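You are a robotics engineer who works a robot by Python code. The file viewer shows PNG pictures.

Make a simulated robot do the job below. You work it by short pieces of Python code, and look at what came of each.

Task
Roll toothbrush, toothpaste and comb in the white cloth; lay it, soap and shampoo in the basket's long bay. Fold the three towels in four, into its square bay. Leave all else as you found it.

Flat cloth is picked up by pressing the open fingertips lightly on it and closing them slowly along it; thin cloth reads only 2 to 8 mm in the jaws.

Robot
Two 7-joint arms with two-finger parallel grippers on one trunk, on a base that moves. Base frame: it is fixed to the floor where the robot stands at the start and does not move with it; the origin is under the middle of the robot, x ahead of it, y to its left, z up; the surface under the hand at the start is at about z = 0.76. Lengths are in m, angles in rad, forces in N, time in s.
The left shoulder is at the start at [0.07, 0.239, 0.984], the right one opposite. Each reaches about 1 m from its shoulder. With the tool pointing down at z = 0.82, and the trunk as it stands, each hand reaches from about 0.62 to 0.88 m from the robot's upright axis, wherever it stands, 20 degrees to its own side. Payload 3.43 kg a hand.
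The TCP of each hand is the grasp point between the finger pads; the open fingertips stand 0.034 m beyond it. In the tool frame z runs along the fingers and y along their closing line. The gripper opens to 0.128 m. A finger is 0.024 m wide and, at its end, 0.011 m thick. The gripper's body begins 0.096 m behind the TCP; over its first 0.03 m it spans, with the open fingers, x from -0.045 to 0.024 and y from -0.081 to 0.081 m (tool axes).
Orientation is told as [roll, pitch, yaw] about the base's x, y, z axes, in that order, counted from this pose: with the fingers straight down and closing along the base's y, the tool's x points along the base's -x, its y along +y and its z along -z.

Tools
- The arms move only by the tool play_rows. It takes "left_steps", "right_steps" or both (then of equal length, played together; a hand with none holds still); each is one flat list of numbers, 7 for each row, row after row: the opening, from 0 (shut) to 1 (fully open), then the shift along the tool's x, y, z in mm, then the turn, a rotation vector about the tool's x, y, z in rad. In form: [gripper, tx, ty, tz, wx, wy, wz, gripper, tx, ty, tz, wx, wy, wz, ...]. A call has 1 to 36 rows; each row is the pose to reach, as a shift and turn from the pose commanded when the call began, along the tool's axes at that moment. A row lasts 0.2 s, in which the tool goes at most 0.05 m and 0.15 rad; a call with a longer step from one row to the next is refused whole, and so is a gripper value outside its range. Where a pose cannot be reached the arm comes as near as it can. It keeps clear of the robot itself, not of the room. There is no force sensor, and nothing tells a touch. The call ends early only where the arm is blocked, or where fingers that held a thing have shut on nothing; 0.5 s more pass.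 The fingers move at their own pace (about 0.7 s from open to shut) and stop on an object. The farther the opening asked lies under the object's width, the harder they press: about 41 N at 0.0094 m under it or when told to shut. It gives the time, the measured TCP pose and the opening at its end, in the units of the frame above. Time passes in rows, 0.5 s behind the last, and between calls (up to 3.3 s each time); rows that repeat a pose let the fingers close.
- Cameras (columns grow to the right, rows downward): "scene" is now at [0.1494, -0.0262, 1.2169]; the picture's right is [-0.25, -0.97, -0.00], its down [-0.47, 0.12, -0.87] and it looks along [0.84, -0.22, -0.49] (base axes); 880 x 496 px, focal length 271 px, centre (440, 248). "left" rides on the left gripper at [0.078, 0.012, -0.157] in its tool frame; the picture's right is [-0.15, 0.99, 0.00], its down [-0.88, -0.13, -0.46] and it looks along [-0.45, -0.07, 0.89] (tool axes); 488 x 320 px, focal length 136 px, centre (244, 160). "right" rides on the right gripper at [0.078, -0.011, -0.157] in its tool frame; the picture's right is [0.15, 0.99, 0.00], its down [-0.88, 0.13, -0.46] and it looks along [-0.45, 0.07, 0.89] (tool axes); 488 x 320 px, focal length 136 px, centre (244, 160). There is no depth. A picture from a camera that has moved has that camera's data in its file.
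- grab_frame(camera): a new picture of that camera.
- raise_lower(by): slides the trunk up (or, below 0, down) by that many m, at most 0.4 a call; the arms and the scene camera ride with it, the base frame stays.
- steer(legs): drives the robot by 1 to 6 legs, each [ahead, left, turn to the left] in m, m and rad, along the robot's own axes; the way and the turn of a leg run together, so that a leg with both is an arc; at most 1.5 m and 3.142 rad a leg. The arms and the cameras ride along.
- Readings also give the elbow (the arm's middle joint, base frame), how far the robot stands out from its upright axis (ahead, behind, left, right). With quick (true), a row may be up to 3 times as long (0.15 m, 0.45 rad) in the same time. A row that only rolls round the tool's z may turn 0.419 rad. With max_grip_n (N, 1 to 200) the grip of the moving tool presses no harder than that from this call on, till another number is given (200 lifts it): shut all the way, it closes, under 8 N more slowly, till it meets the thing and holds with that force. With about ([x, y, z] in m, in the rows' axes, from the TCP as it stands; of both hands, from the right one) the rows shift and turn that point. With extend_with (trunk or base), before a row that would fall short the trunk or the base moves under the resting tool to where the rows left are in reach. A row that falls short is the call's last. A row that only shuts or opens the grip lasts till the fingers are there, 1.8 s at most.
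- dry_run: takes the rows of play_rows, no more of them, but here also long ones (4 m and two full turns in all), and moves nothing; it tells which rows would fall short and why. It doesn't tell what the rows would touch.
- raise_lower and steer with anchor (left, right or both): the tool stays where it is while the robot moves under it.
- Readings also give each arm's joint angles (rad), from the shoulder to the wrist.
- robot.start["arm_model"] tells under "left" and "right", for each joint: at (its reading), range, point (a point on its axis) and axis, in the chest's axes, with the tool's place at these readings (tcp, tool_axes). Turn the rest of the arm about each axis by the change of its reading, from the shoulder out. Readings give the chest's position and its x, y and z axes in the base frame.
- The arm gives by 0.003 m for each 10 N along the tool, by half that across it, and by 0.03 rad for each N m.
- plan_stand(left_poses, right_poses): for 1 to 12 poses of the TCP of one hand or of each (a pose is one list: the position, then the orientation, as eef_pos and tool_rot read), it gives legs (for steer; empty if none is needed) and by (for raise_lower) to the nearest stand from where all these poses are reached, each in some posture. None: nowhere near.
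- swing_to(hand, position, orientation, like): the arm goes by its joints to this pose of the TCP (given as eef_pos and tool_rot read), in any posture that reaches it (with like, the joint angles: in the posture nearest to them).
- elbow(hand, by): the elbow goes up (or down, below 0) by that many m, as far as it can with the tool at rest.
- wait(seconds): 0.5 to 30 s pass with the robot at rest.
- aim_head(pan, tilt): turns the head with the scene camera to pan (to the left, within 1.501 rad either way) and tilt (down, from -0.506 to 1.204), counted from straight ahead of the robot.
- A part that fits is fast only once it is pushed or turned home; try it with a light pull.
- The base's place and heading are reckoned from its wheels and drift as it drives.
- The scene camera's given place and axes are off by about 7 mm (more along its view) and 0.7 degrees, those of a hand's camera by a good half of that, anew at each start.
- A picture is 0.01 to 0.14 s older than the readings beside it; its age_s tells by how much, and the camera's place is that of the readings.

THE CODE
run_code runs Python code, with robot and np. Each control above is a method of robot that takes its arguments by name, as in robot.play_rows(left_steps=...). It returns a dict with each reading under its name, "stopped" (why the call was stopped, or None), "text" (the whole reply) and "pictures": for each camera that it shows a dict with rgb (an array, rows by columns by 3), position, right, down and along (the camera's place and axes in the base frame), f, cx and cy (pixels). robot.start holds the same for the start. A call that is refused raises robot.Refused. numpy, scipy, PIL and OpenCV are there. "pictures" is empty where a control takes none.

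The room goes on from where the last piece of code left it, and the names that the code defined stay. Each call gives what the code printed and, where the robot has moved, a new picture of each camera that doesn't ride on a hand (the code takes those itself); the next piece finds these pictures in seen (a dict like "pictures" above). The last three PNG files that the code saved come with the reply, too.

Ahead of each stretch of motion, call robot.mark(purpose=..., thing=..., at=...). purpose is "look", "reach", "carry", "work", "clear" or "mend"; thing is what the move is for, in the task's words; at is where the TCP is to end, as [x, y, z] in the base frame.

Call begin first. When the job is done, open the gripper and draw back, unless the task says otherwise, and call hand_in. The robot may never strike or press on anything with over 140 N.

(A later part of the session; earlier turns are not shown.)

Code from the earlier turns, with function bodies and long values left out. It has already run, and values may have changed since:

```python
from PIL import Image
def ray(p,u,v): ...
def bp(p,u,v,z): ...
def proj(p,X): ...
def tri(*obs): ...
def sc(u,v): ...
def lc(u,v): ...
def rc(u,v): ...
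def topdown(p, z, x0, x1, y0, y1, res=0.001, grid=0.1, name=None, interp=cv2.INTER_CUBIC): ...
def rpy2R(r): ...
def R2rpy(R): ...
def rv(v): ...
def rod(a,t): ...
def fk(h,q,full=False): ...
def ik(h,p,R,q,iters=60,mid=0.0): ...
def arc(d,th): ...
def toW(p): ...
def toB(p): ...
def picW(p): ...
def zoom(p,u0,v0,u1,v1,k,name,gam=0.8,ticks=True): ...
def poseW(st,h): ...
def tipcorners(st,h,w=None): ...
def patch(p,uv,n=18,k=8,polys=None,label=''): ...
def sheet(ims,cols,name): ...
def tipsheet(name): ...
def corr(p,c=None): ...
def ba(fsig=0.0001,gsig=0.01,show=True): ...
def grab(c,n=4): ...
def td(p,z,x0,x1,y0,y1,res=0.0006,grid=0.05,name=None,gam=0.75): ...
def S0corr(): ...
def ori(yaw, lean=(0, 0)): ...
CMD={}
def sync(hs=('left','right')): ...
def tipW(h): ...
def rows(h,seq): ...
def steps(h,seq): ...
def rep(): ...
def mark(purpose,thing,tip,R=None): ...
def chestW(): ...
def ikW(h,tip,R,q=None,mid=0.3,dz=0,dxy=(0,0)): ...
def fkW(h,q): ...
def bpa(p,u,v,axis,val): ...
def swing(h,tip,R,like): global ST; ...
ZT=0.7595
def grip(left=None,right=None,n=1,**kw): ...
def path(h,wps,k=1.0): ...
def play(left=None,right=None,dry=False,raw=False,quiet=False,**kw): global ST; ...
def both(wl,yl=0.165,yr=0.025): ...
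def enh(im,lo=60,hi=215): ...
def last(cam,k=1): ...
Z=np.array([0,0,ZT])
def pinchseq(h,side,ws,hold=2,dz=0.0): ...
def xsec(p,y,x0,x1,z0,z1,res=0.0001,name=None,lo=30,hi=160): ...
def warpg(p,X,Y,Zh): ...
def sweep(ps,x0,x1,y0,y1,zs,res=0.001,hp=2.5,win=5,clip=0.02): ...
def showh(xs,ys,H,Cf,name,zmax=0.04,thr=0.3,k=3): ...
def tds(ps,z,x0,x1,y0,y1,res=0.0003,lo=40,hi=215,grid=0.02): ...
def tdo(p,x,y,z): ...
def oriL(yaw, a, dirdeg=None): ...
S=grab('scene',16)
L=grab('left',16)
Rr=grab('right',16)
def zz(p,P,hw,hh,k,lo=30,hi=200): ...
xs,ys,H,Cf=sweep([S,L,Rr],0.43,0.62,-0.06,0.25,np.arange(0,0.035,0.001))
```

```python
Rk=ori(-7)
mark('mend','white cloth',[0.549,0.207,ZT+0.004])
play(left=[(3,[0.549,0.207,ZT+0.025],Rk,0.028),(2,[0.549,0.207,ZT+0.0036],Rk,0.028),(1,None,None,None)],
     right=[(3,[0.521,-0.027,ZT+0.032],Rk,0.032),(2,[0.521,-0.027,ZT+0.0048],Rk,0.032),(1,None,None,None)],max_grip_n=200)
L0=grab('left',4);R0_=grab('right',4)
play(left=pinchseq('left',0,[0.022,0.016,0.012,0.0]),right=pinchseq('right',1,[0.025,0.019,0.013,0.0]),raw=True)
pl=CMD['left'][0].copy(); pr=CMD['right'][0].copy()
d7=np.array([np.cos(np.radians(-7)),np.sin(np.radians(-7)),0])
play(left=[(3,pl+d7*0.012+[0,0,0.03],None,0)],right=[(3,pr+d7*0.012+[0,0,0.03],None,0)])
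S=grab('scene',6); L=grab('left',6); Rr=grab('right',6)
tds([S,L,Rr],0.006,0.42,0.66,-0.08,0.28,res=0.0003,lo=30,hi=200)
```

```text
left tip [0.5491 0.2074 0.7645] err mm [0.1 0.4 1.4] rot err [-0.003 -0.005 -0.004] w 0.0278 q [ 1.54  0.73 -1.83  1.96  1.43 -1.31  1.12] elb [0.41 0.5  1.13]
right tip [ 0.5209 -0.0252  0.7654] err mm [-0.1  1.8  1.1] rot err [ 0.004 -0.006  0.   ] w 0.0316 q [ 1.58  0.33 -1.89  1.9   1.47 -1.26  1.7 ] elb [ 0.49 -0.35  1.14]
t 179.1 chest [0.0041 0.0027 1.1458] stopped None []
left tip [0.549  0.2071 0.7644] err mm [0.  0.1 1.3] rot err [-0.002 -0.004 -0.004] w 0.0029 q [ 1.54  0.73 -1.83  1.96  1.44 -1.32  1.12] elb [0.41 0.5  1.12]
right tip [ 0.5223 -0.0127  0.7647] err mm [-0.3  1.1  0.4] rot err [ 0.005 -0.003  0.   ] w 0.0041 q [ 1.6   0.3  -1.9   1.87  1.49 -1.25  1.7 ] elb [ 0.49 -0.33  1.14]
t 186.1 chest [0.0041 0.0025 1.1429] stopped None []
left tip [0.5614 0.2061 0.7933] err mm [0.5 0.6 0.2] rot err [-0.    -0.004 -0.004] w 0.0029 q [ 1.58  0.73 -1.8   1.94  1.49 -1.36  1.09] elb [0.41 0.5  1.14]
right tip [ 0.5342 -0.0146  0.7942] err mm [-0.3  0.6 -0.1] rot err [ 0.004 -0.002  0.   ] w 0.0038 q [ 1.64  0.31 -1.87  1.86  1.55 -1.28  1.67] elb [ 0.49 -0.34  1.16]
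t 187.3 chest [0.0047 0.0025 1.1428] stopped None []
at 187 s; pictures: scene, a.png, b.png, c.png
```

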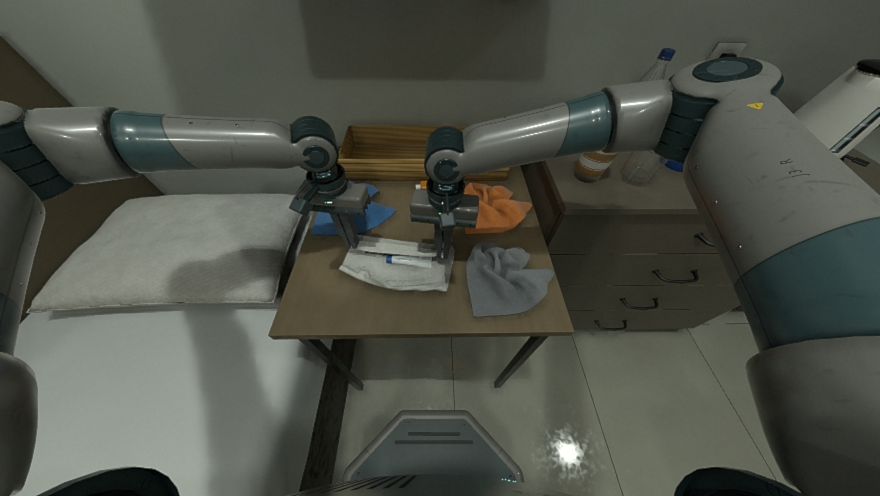

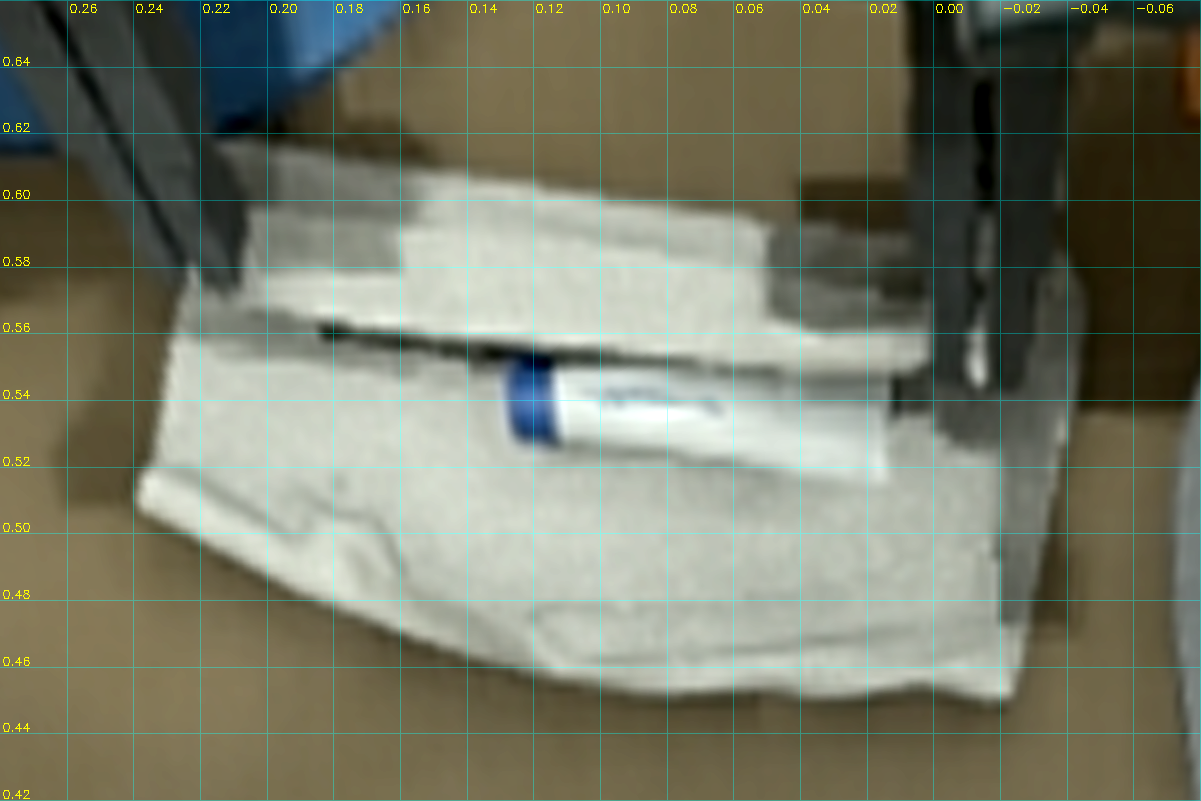

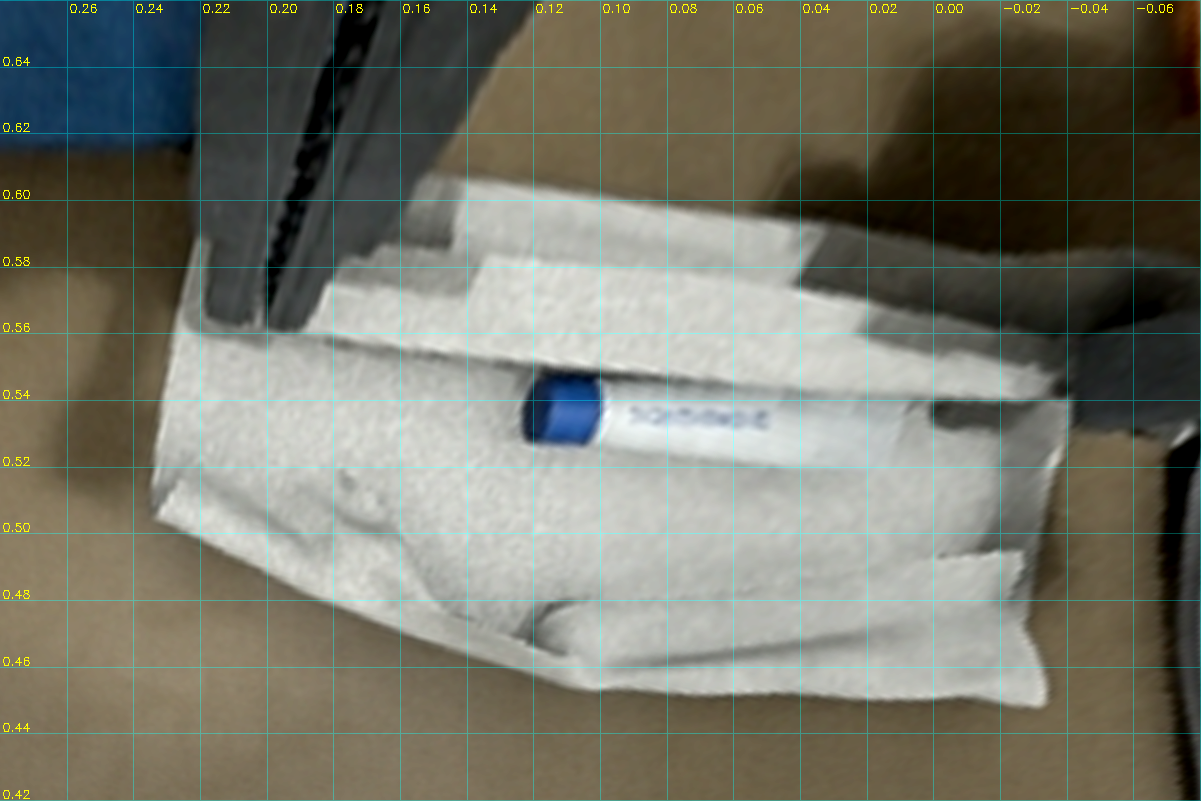

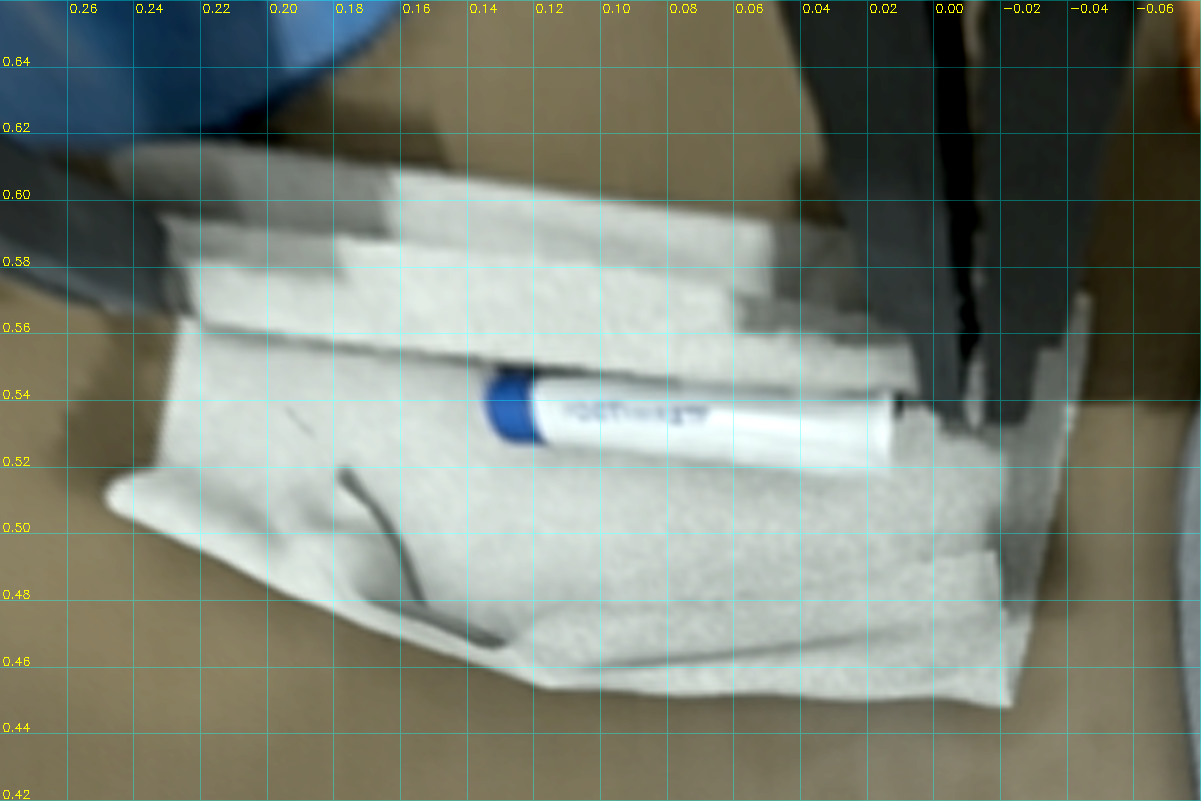

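```python
n7=np.array([-d7[1],d7[0],0])
mark('mend','white cloth',pr+d7*0.112+[0,0,0.002])
def P(p,s,z): 
    q=np.array(p)+d7*s; q[2]=ZT+z; return q
play(left=[(2,P(pl,0.04,0.056),ori(-7,(0,8)),0),(2,P(pl,0.075,0.054),ori(-7,(0,16)),0),(3,P(pl,0.105,0.028),ori(-7,(0,25)),0)],
     right=[(2,P(pr,0.04,0.056),None,0),(2,P(pr,0.08,0.05),None,0),(3,P(pr,0.113,0.007),None,0)])
S=grab('scene',6); L=grab('left',6); Rr=grab('right',6)
tds([S,L,Rr],0.008,0.44,0.70,-0.08,0.28,res=0.0003,lo=20,hi=200)
```

```text
left tip [0.6532 0.195  0.7879] err mm [-0.   0.8  0.4] rot err [ 0.004 -0.003 -0.002] w 0.0029 q [ 1.42  0.78 -1.62  1.57  1.79 -1.11  0.56] elb [0.39 0.52 1.09]
right tip [ 0.6344 -0.0261  0.7667] err mm [-0.4  1.5  0.2] rot err [ 0.004 -0.     0.   ] w 0.0026 q [ 1.57  0.27 -1.87  1.5   1.59 -1.27  1.35] elb [ 0.49 -0.32  1.14]
t 189.1 chest [0.0053 0.0029 1.1456] stopped None []
at 189 s; pictures: scene, a.png, b.png, c.png
```

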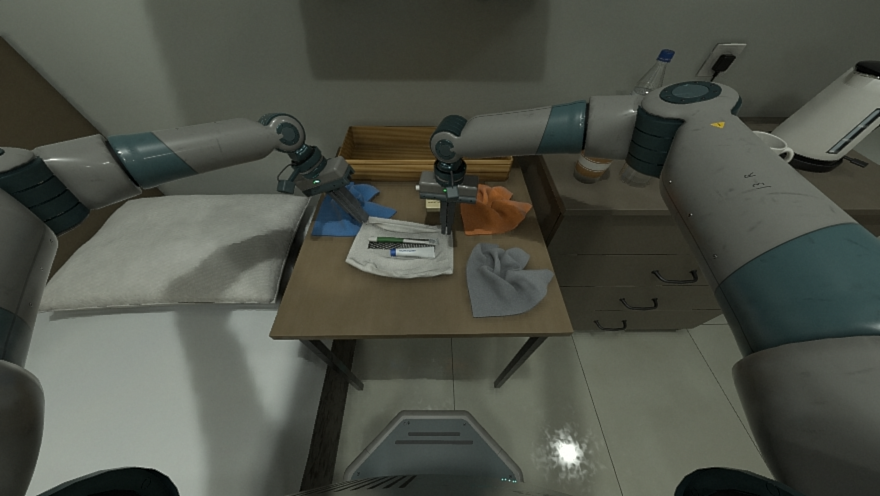

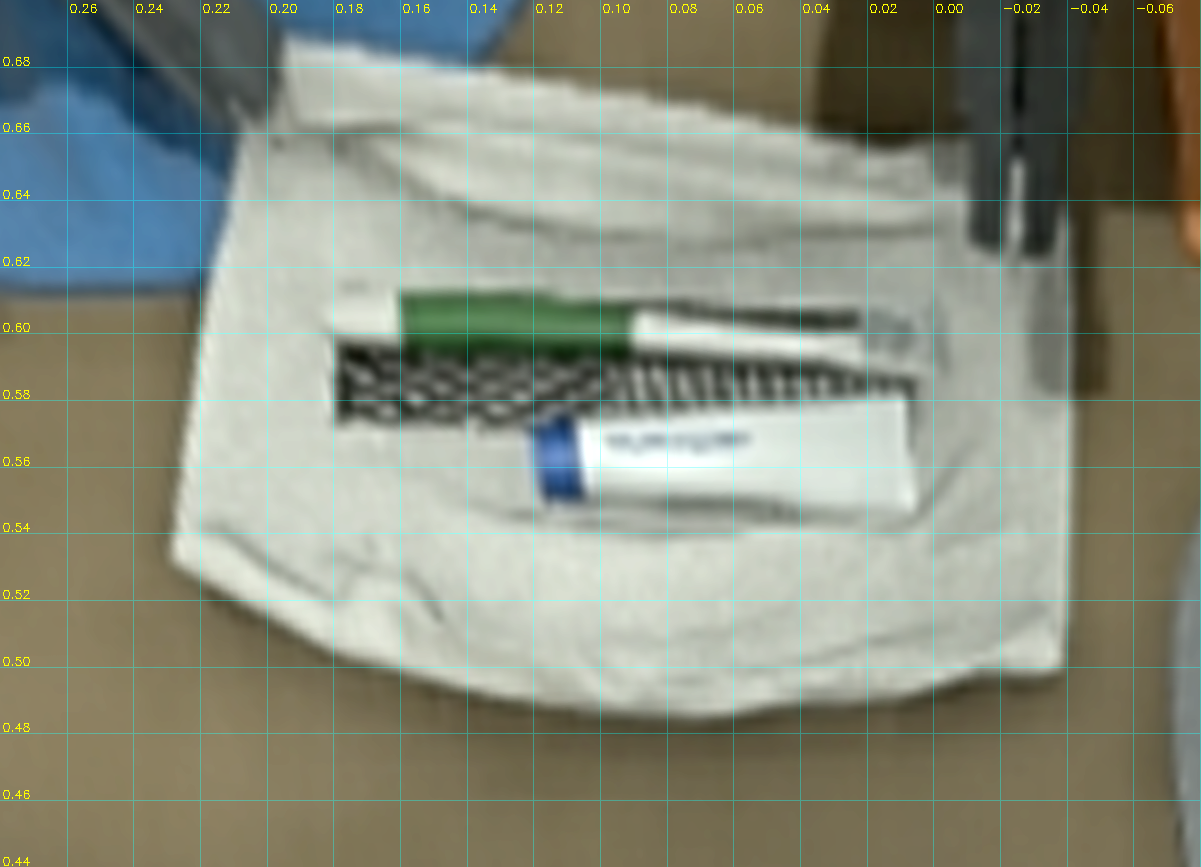

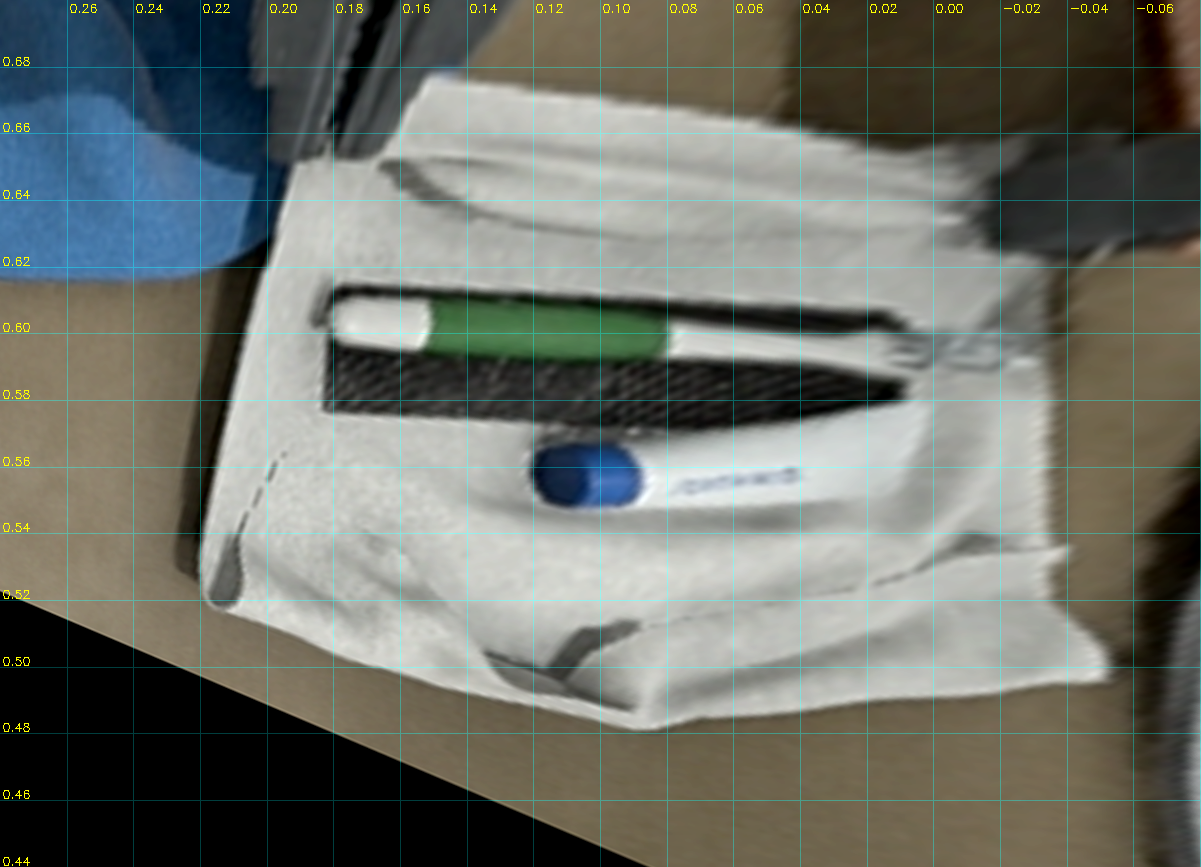

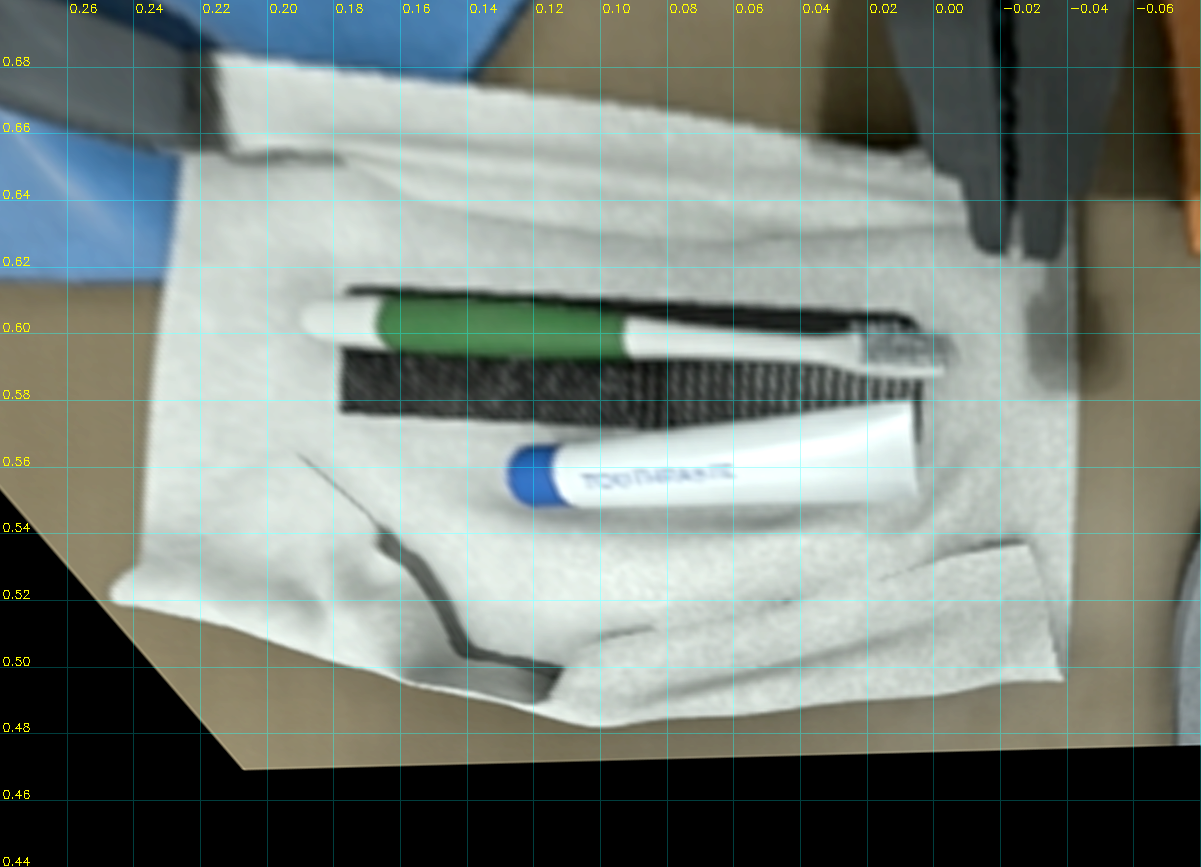

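```python
S=grab('scene',12); L=grab('left',12); Rr=grab('right',12)
Image.fromarray(zz(L,[0.59,0.11,0.005],110,80,6,20,220)).save('a.png')
Image.fromarray(zz(Rr,[0.59,0.09,0.005],100,70,6,20,220)).save('b.png')
xs,ys,H,Cf=sweep([S,L,Rr],0.47,0.70,-0.06,0.25,np.arange(0,0.04,0.001))
showh(xs,ys,H,Cf,'c.png',zmax=0.035,thr=0.15,k=4)
```

```text
at 189 s; pictures: a.png, b.png, c.png
```

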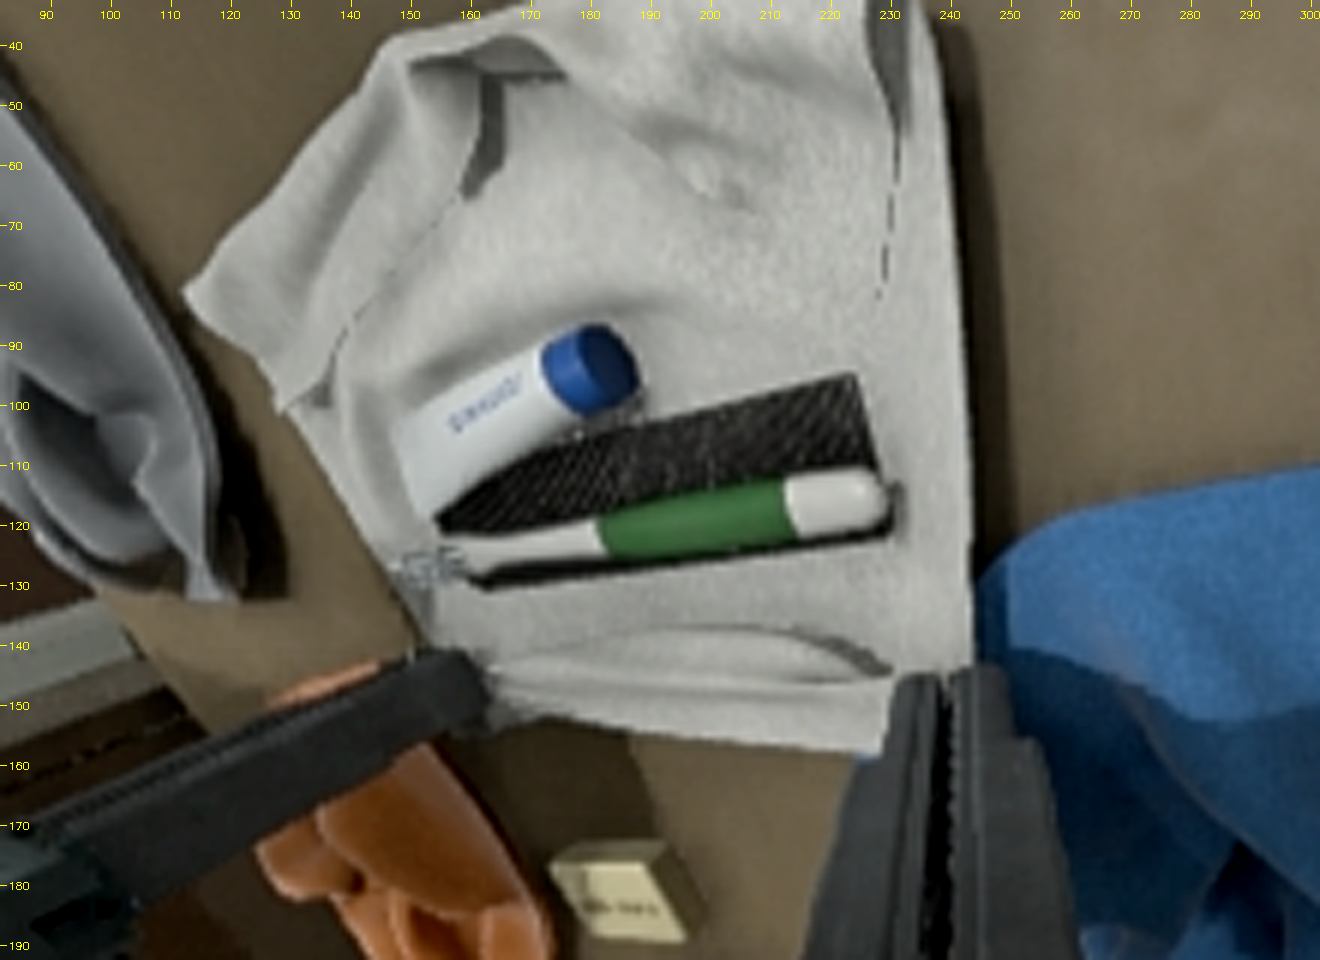

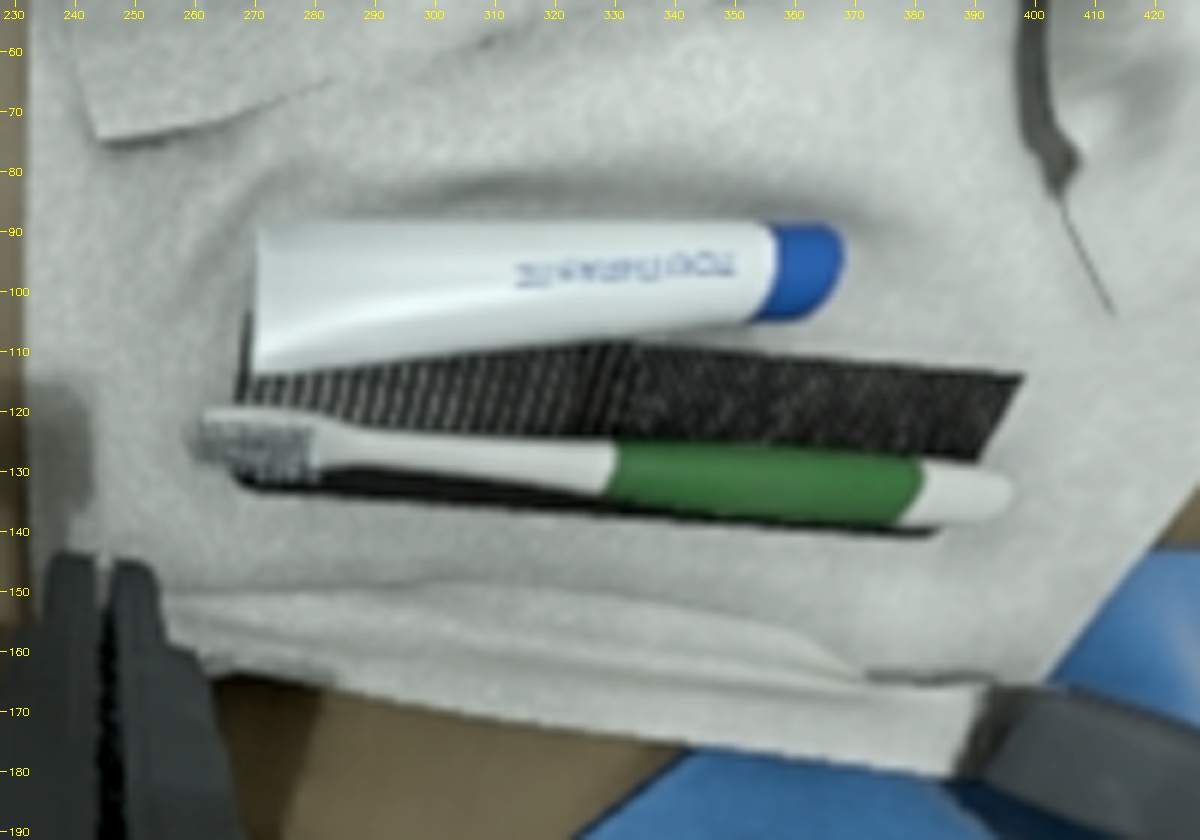

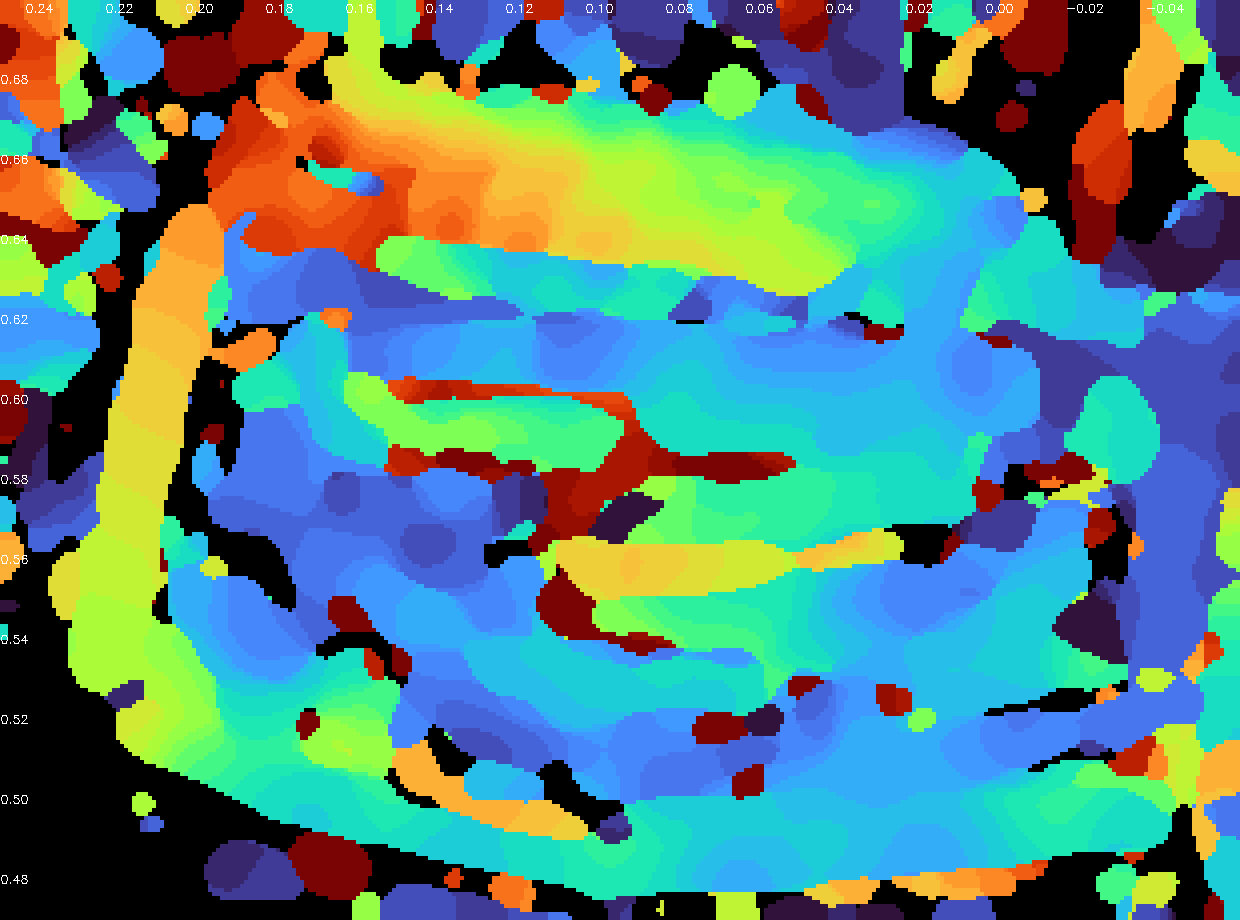

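```python
sheet([zz(S,[0.58,0.09,0.008],55,22,11,20,220),zz(L,[0.575,0.10,0.008],55,30,11,20,220),zz(Rr,[0.58,0.125,0.008],55,32,11,20,220)],1,'a.png')
ims=[xsec(p,0.105,0.535,0.63,-0.005,0.04,res=0.0001,lo=20,hi=220) for p in (S,L,Rr)]
sheet(ims,1,'b.png')
```

```text
at 189 s; pictures: a.png, b.png
```

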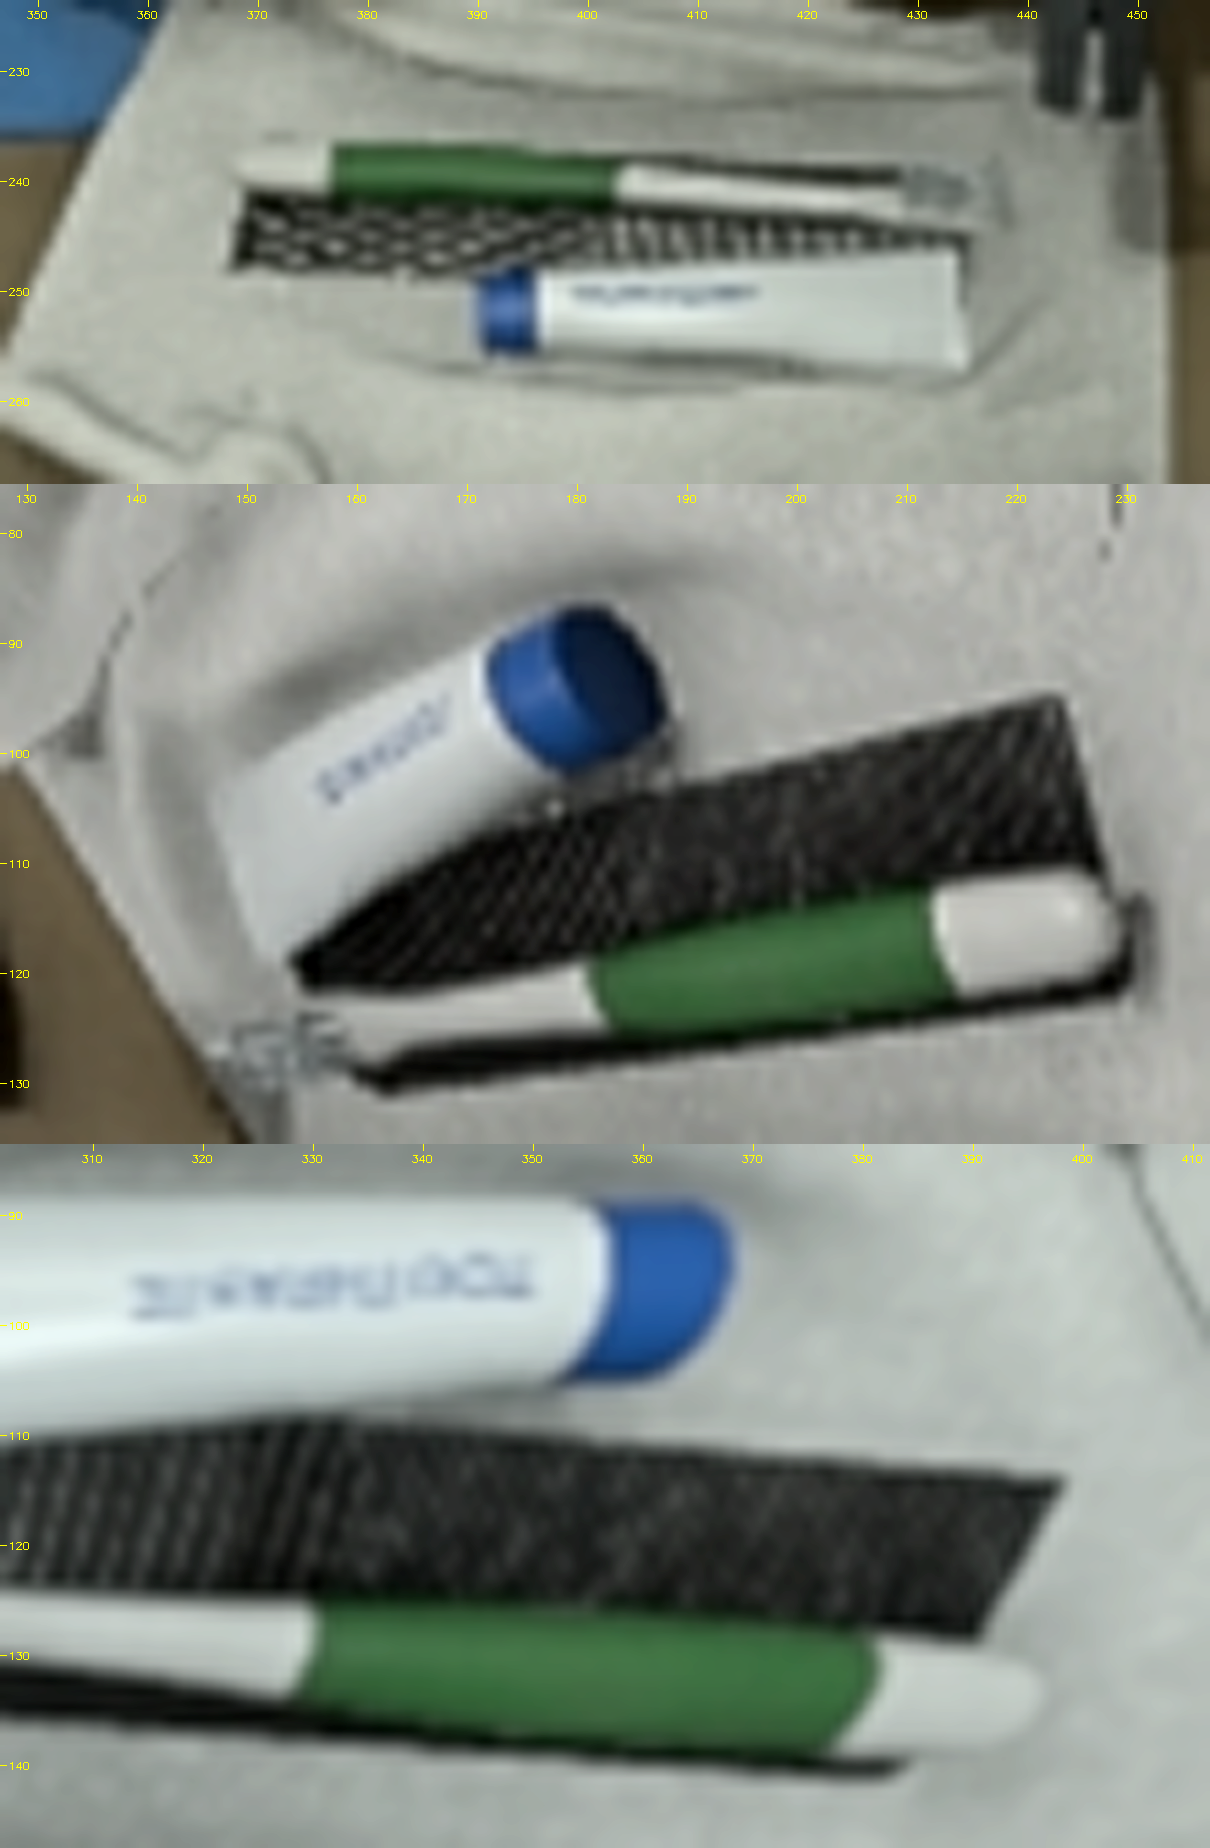

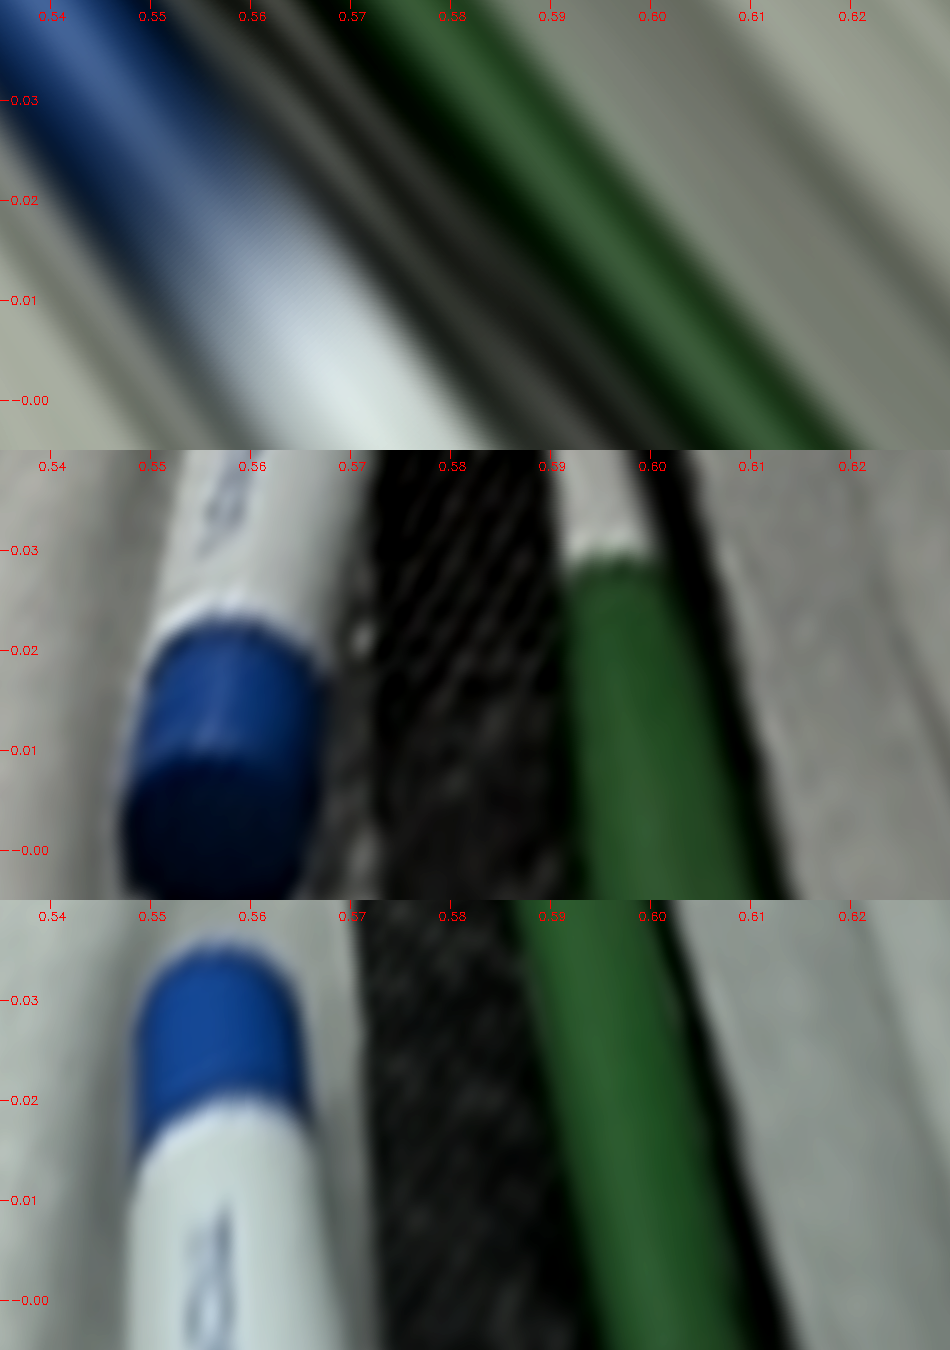

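```python
print('comb corner',tri((L,223.5,94.7),(Rr,398,114),(S,367.5,248)))
print('cap',tri((L,183,93.3),(Rr,360.5,96.5),(S,390.5,252)))
pr_open=CMD['right'][0].copy()
mark('mend','toothpaste',[0.5582,0.088,ZT+0.0065])
play(right=[(2,None,None,0.026),(2,pr_open+[0,0,0.03],None,0.026),(10,[0.5582,0.088,ZT+0.04],ori(92.5),0.028),(1,None,None,None)])
S=grab('scene',4); L=grab('left',4); Rr=grab('right',4)
tds([S,L,Rr],0.012,0.50,0.70,-0.08,0.24,res=0.0003,lo=20,hi=200)
```

```text
comb corner (array([0.5764, 0.1805, 0.7642]), [array([-0. , -0.1]), array([-0.4, -0.2]), array([-0.1, -0.2])])
cap (array([0.5575, 0.1165, 0.7717]), [array([-0.1, -0.5]), array([0.6, 1. ]), array([0.3, 0.2])])
left tip [0.6531 0.1951 0.7881] err mm [-0.2  0.9  0.6] rot err [ 0.005 -0.005 -0.001] w 0.0029 q [ 1.42  0.78 -1.62  1.57  1.79 -1.11  0.57] elb [0.39 0.52 1.09]
right tip [0.558  0.0892 0.7994] err mm [-0.2  1.2 -0.1] rot err [ 0.002 -0.005  0.002] w 0.0258 q [ 1.6   0.07 -1.81  1.59  1.59 -1.33 -0.1 ] elb [ 0.5  -0.24  1.15]
t 194.3 chest [0.0048 0.0033 1.1431] stopped None []
at 194 s; pictures: scene, a.png, b.png, c.png
```

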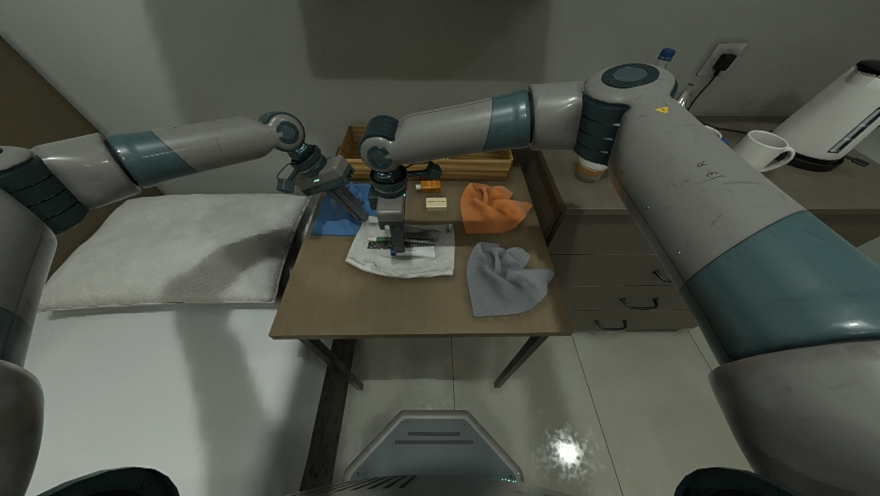

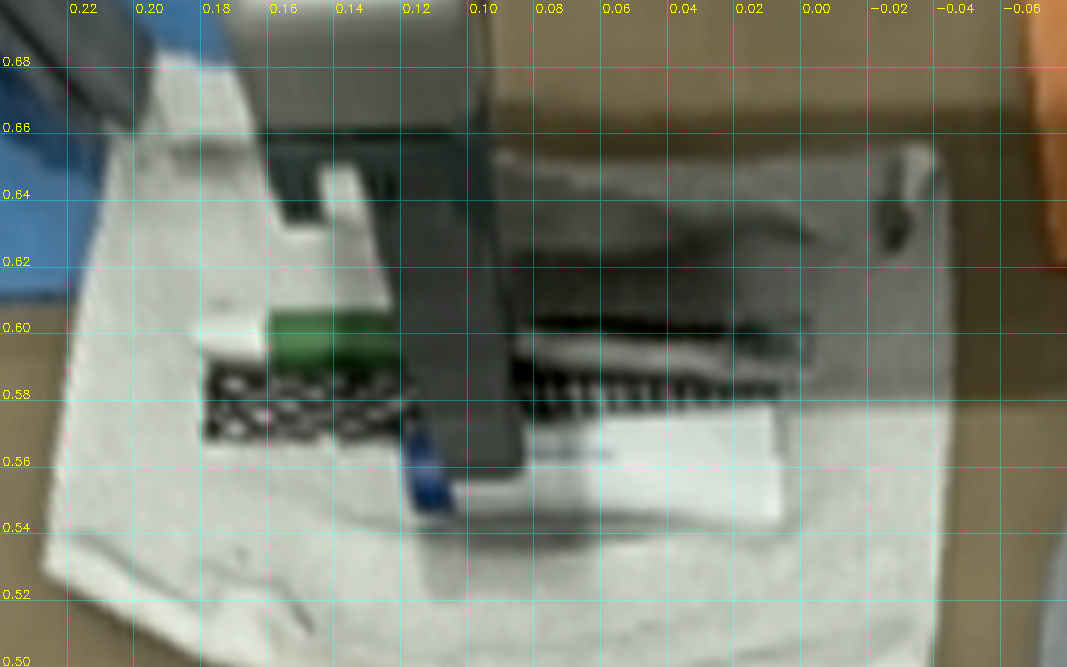

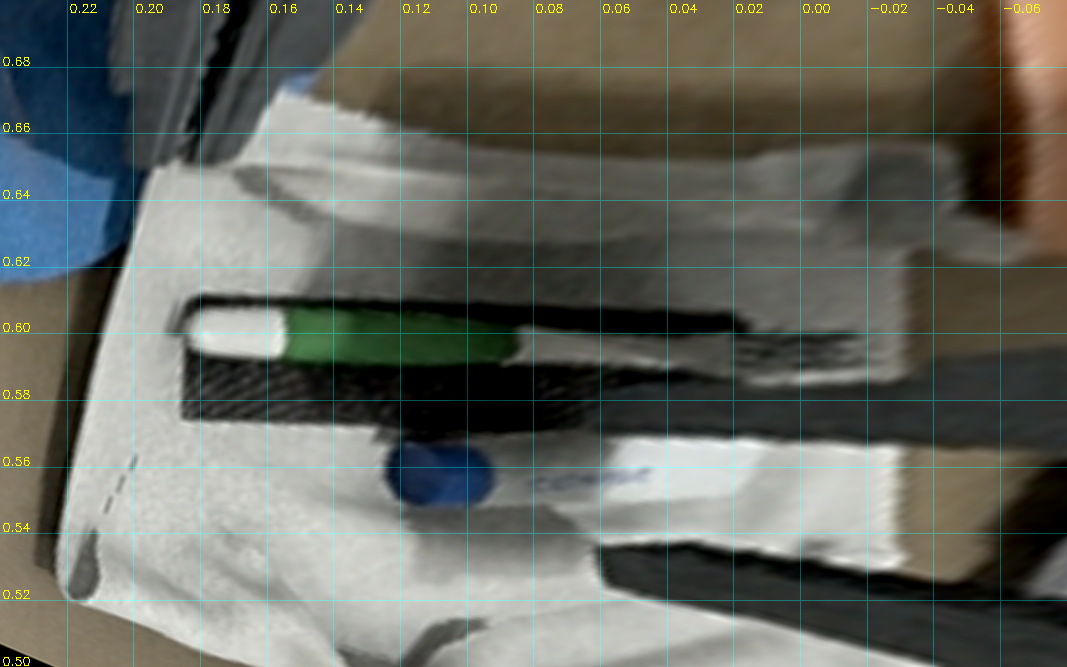

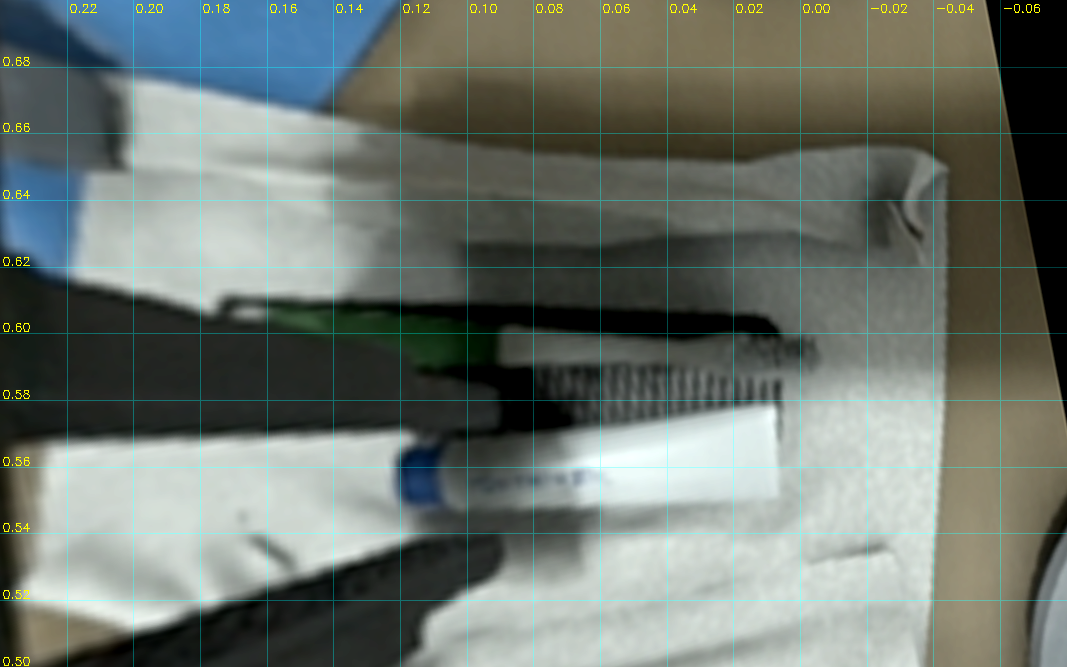

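```python
play(right=[(2,[0.5583,0.087,ZT+0.022],None,0.030),(2,[0.5583,0.087,ZT+0.0053],None,0.030),(1,None,None,None)])
grip(right=0.0,n=1,max_grip_n=10)
mark('mend','toothpaste',[0.5845,0.11,ZT+0.013],ori(88,(-25,0)))
play(right=[(2,[0.561,0.092,ZT+0.02],ori(91,(-5,0)),0),(3,[0.582,0.110,ZT+0.022],ori(88,(-25,0)),0),(2,[0.5845,0.110,ZT+0.0135],None,0)])
S=grab('scene',4); L=grab('left',4); Rr=grab('right',4)
tds([S,L,Rr],0.014,0.52,0.66,-0.04,0.22,res=0.00025,lo=20,hi=200)
```

```text
left tip [0.653  0.195  0.7882] err mm [-0.3  0.8  0.7] rot err [ 0.005 -0.005 -0.001] w 0.0029 q [ 1.42  0.78 -1.62  1.57  1.79 -1.11  0.57] elb [0.39 0.52 1.09]
right tip [0.5582 0.0882 0.7651] err mm [-0.1  1.2  0.3] rot err [ 0.    -0.005  0.002] w 0.0296 q [ 1.55  0.07 -1.83  1.57  1.54 -1.3  -0.11] elb [ 0.5  -0.24  1.13]
t 195.5 chest [0.0048 0.0032 1.1431] stopped None []
left tip [0.6531 0.1951 0.7879] err mm [-0.2  0.9  0.4] rot err [ 0.005 -0.005 -0.001] w 0.0029 q [ 1.42  0.78 -1.62  1.57  1.79 -1.11  0.57] elb [0.39 0.52 1.09]
right tip [0.5587 0.0878 0.765 ] err mm [0.4 0.8 0.2] rot err [ 0.    -0.007  0.002] w 0.0203 q [ 1.56  0.07 -1.84  1.57  1.55 -1.3  -0.11] elb [ 0.5  -0.23  1.13]
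t 196.5 chest [0.0047 0.0032 1.1441] stopped None []
left tip [0.6538 0.195  0.7882] err mm [0.5 0.8 0.7] rot err [ 0.005 -0.005 -0.001] w 0.0029 q [ 1.42  0.78 -1.62  1.57  1.79 -1.12  0.57] elb [0.39 0.52 1.09]
right tip [0.5844 0.1112 0.773 ] err mm [-0.1  1.2 -0. ] rot err [ 0.004 -0.    -0.001] w 0.02 q [ 1.63 -0.02 -1.97  1.77  1.1  -1.29  0.4 ] elb [ 0.5  -0.2   1.15]
t 198.5 chest [0.0047 0.0035 1.1415] stopped None []
at 198 s; pictures: scene, a.png, b.png, c.png
```

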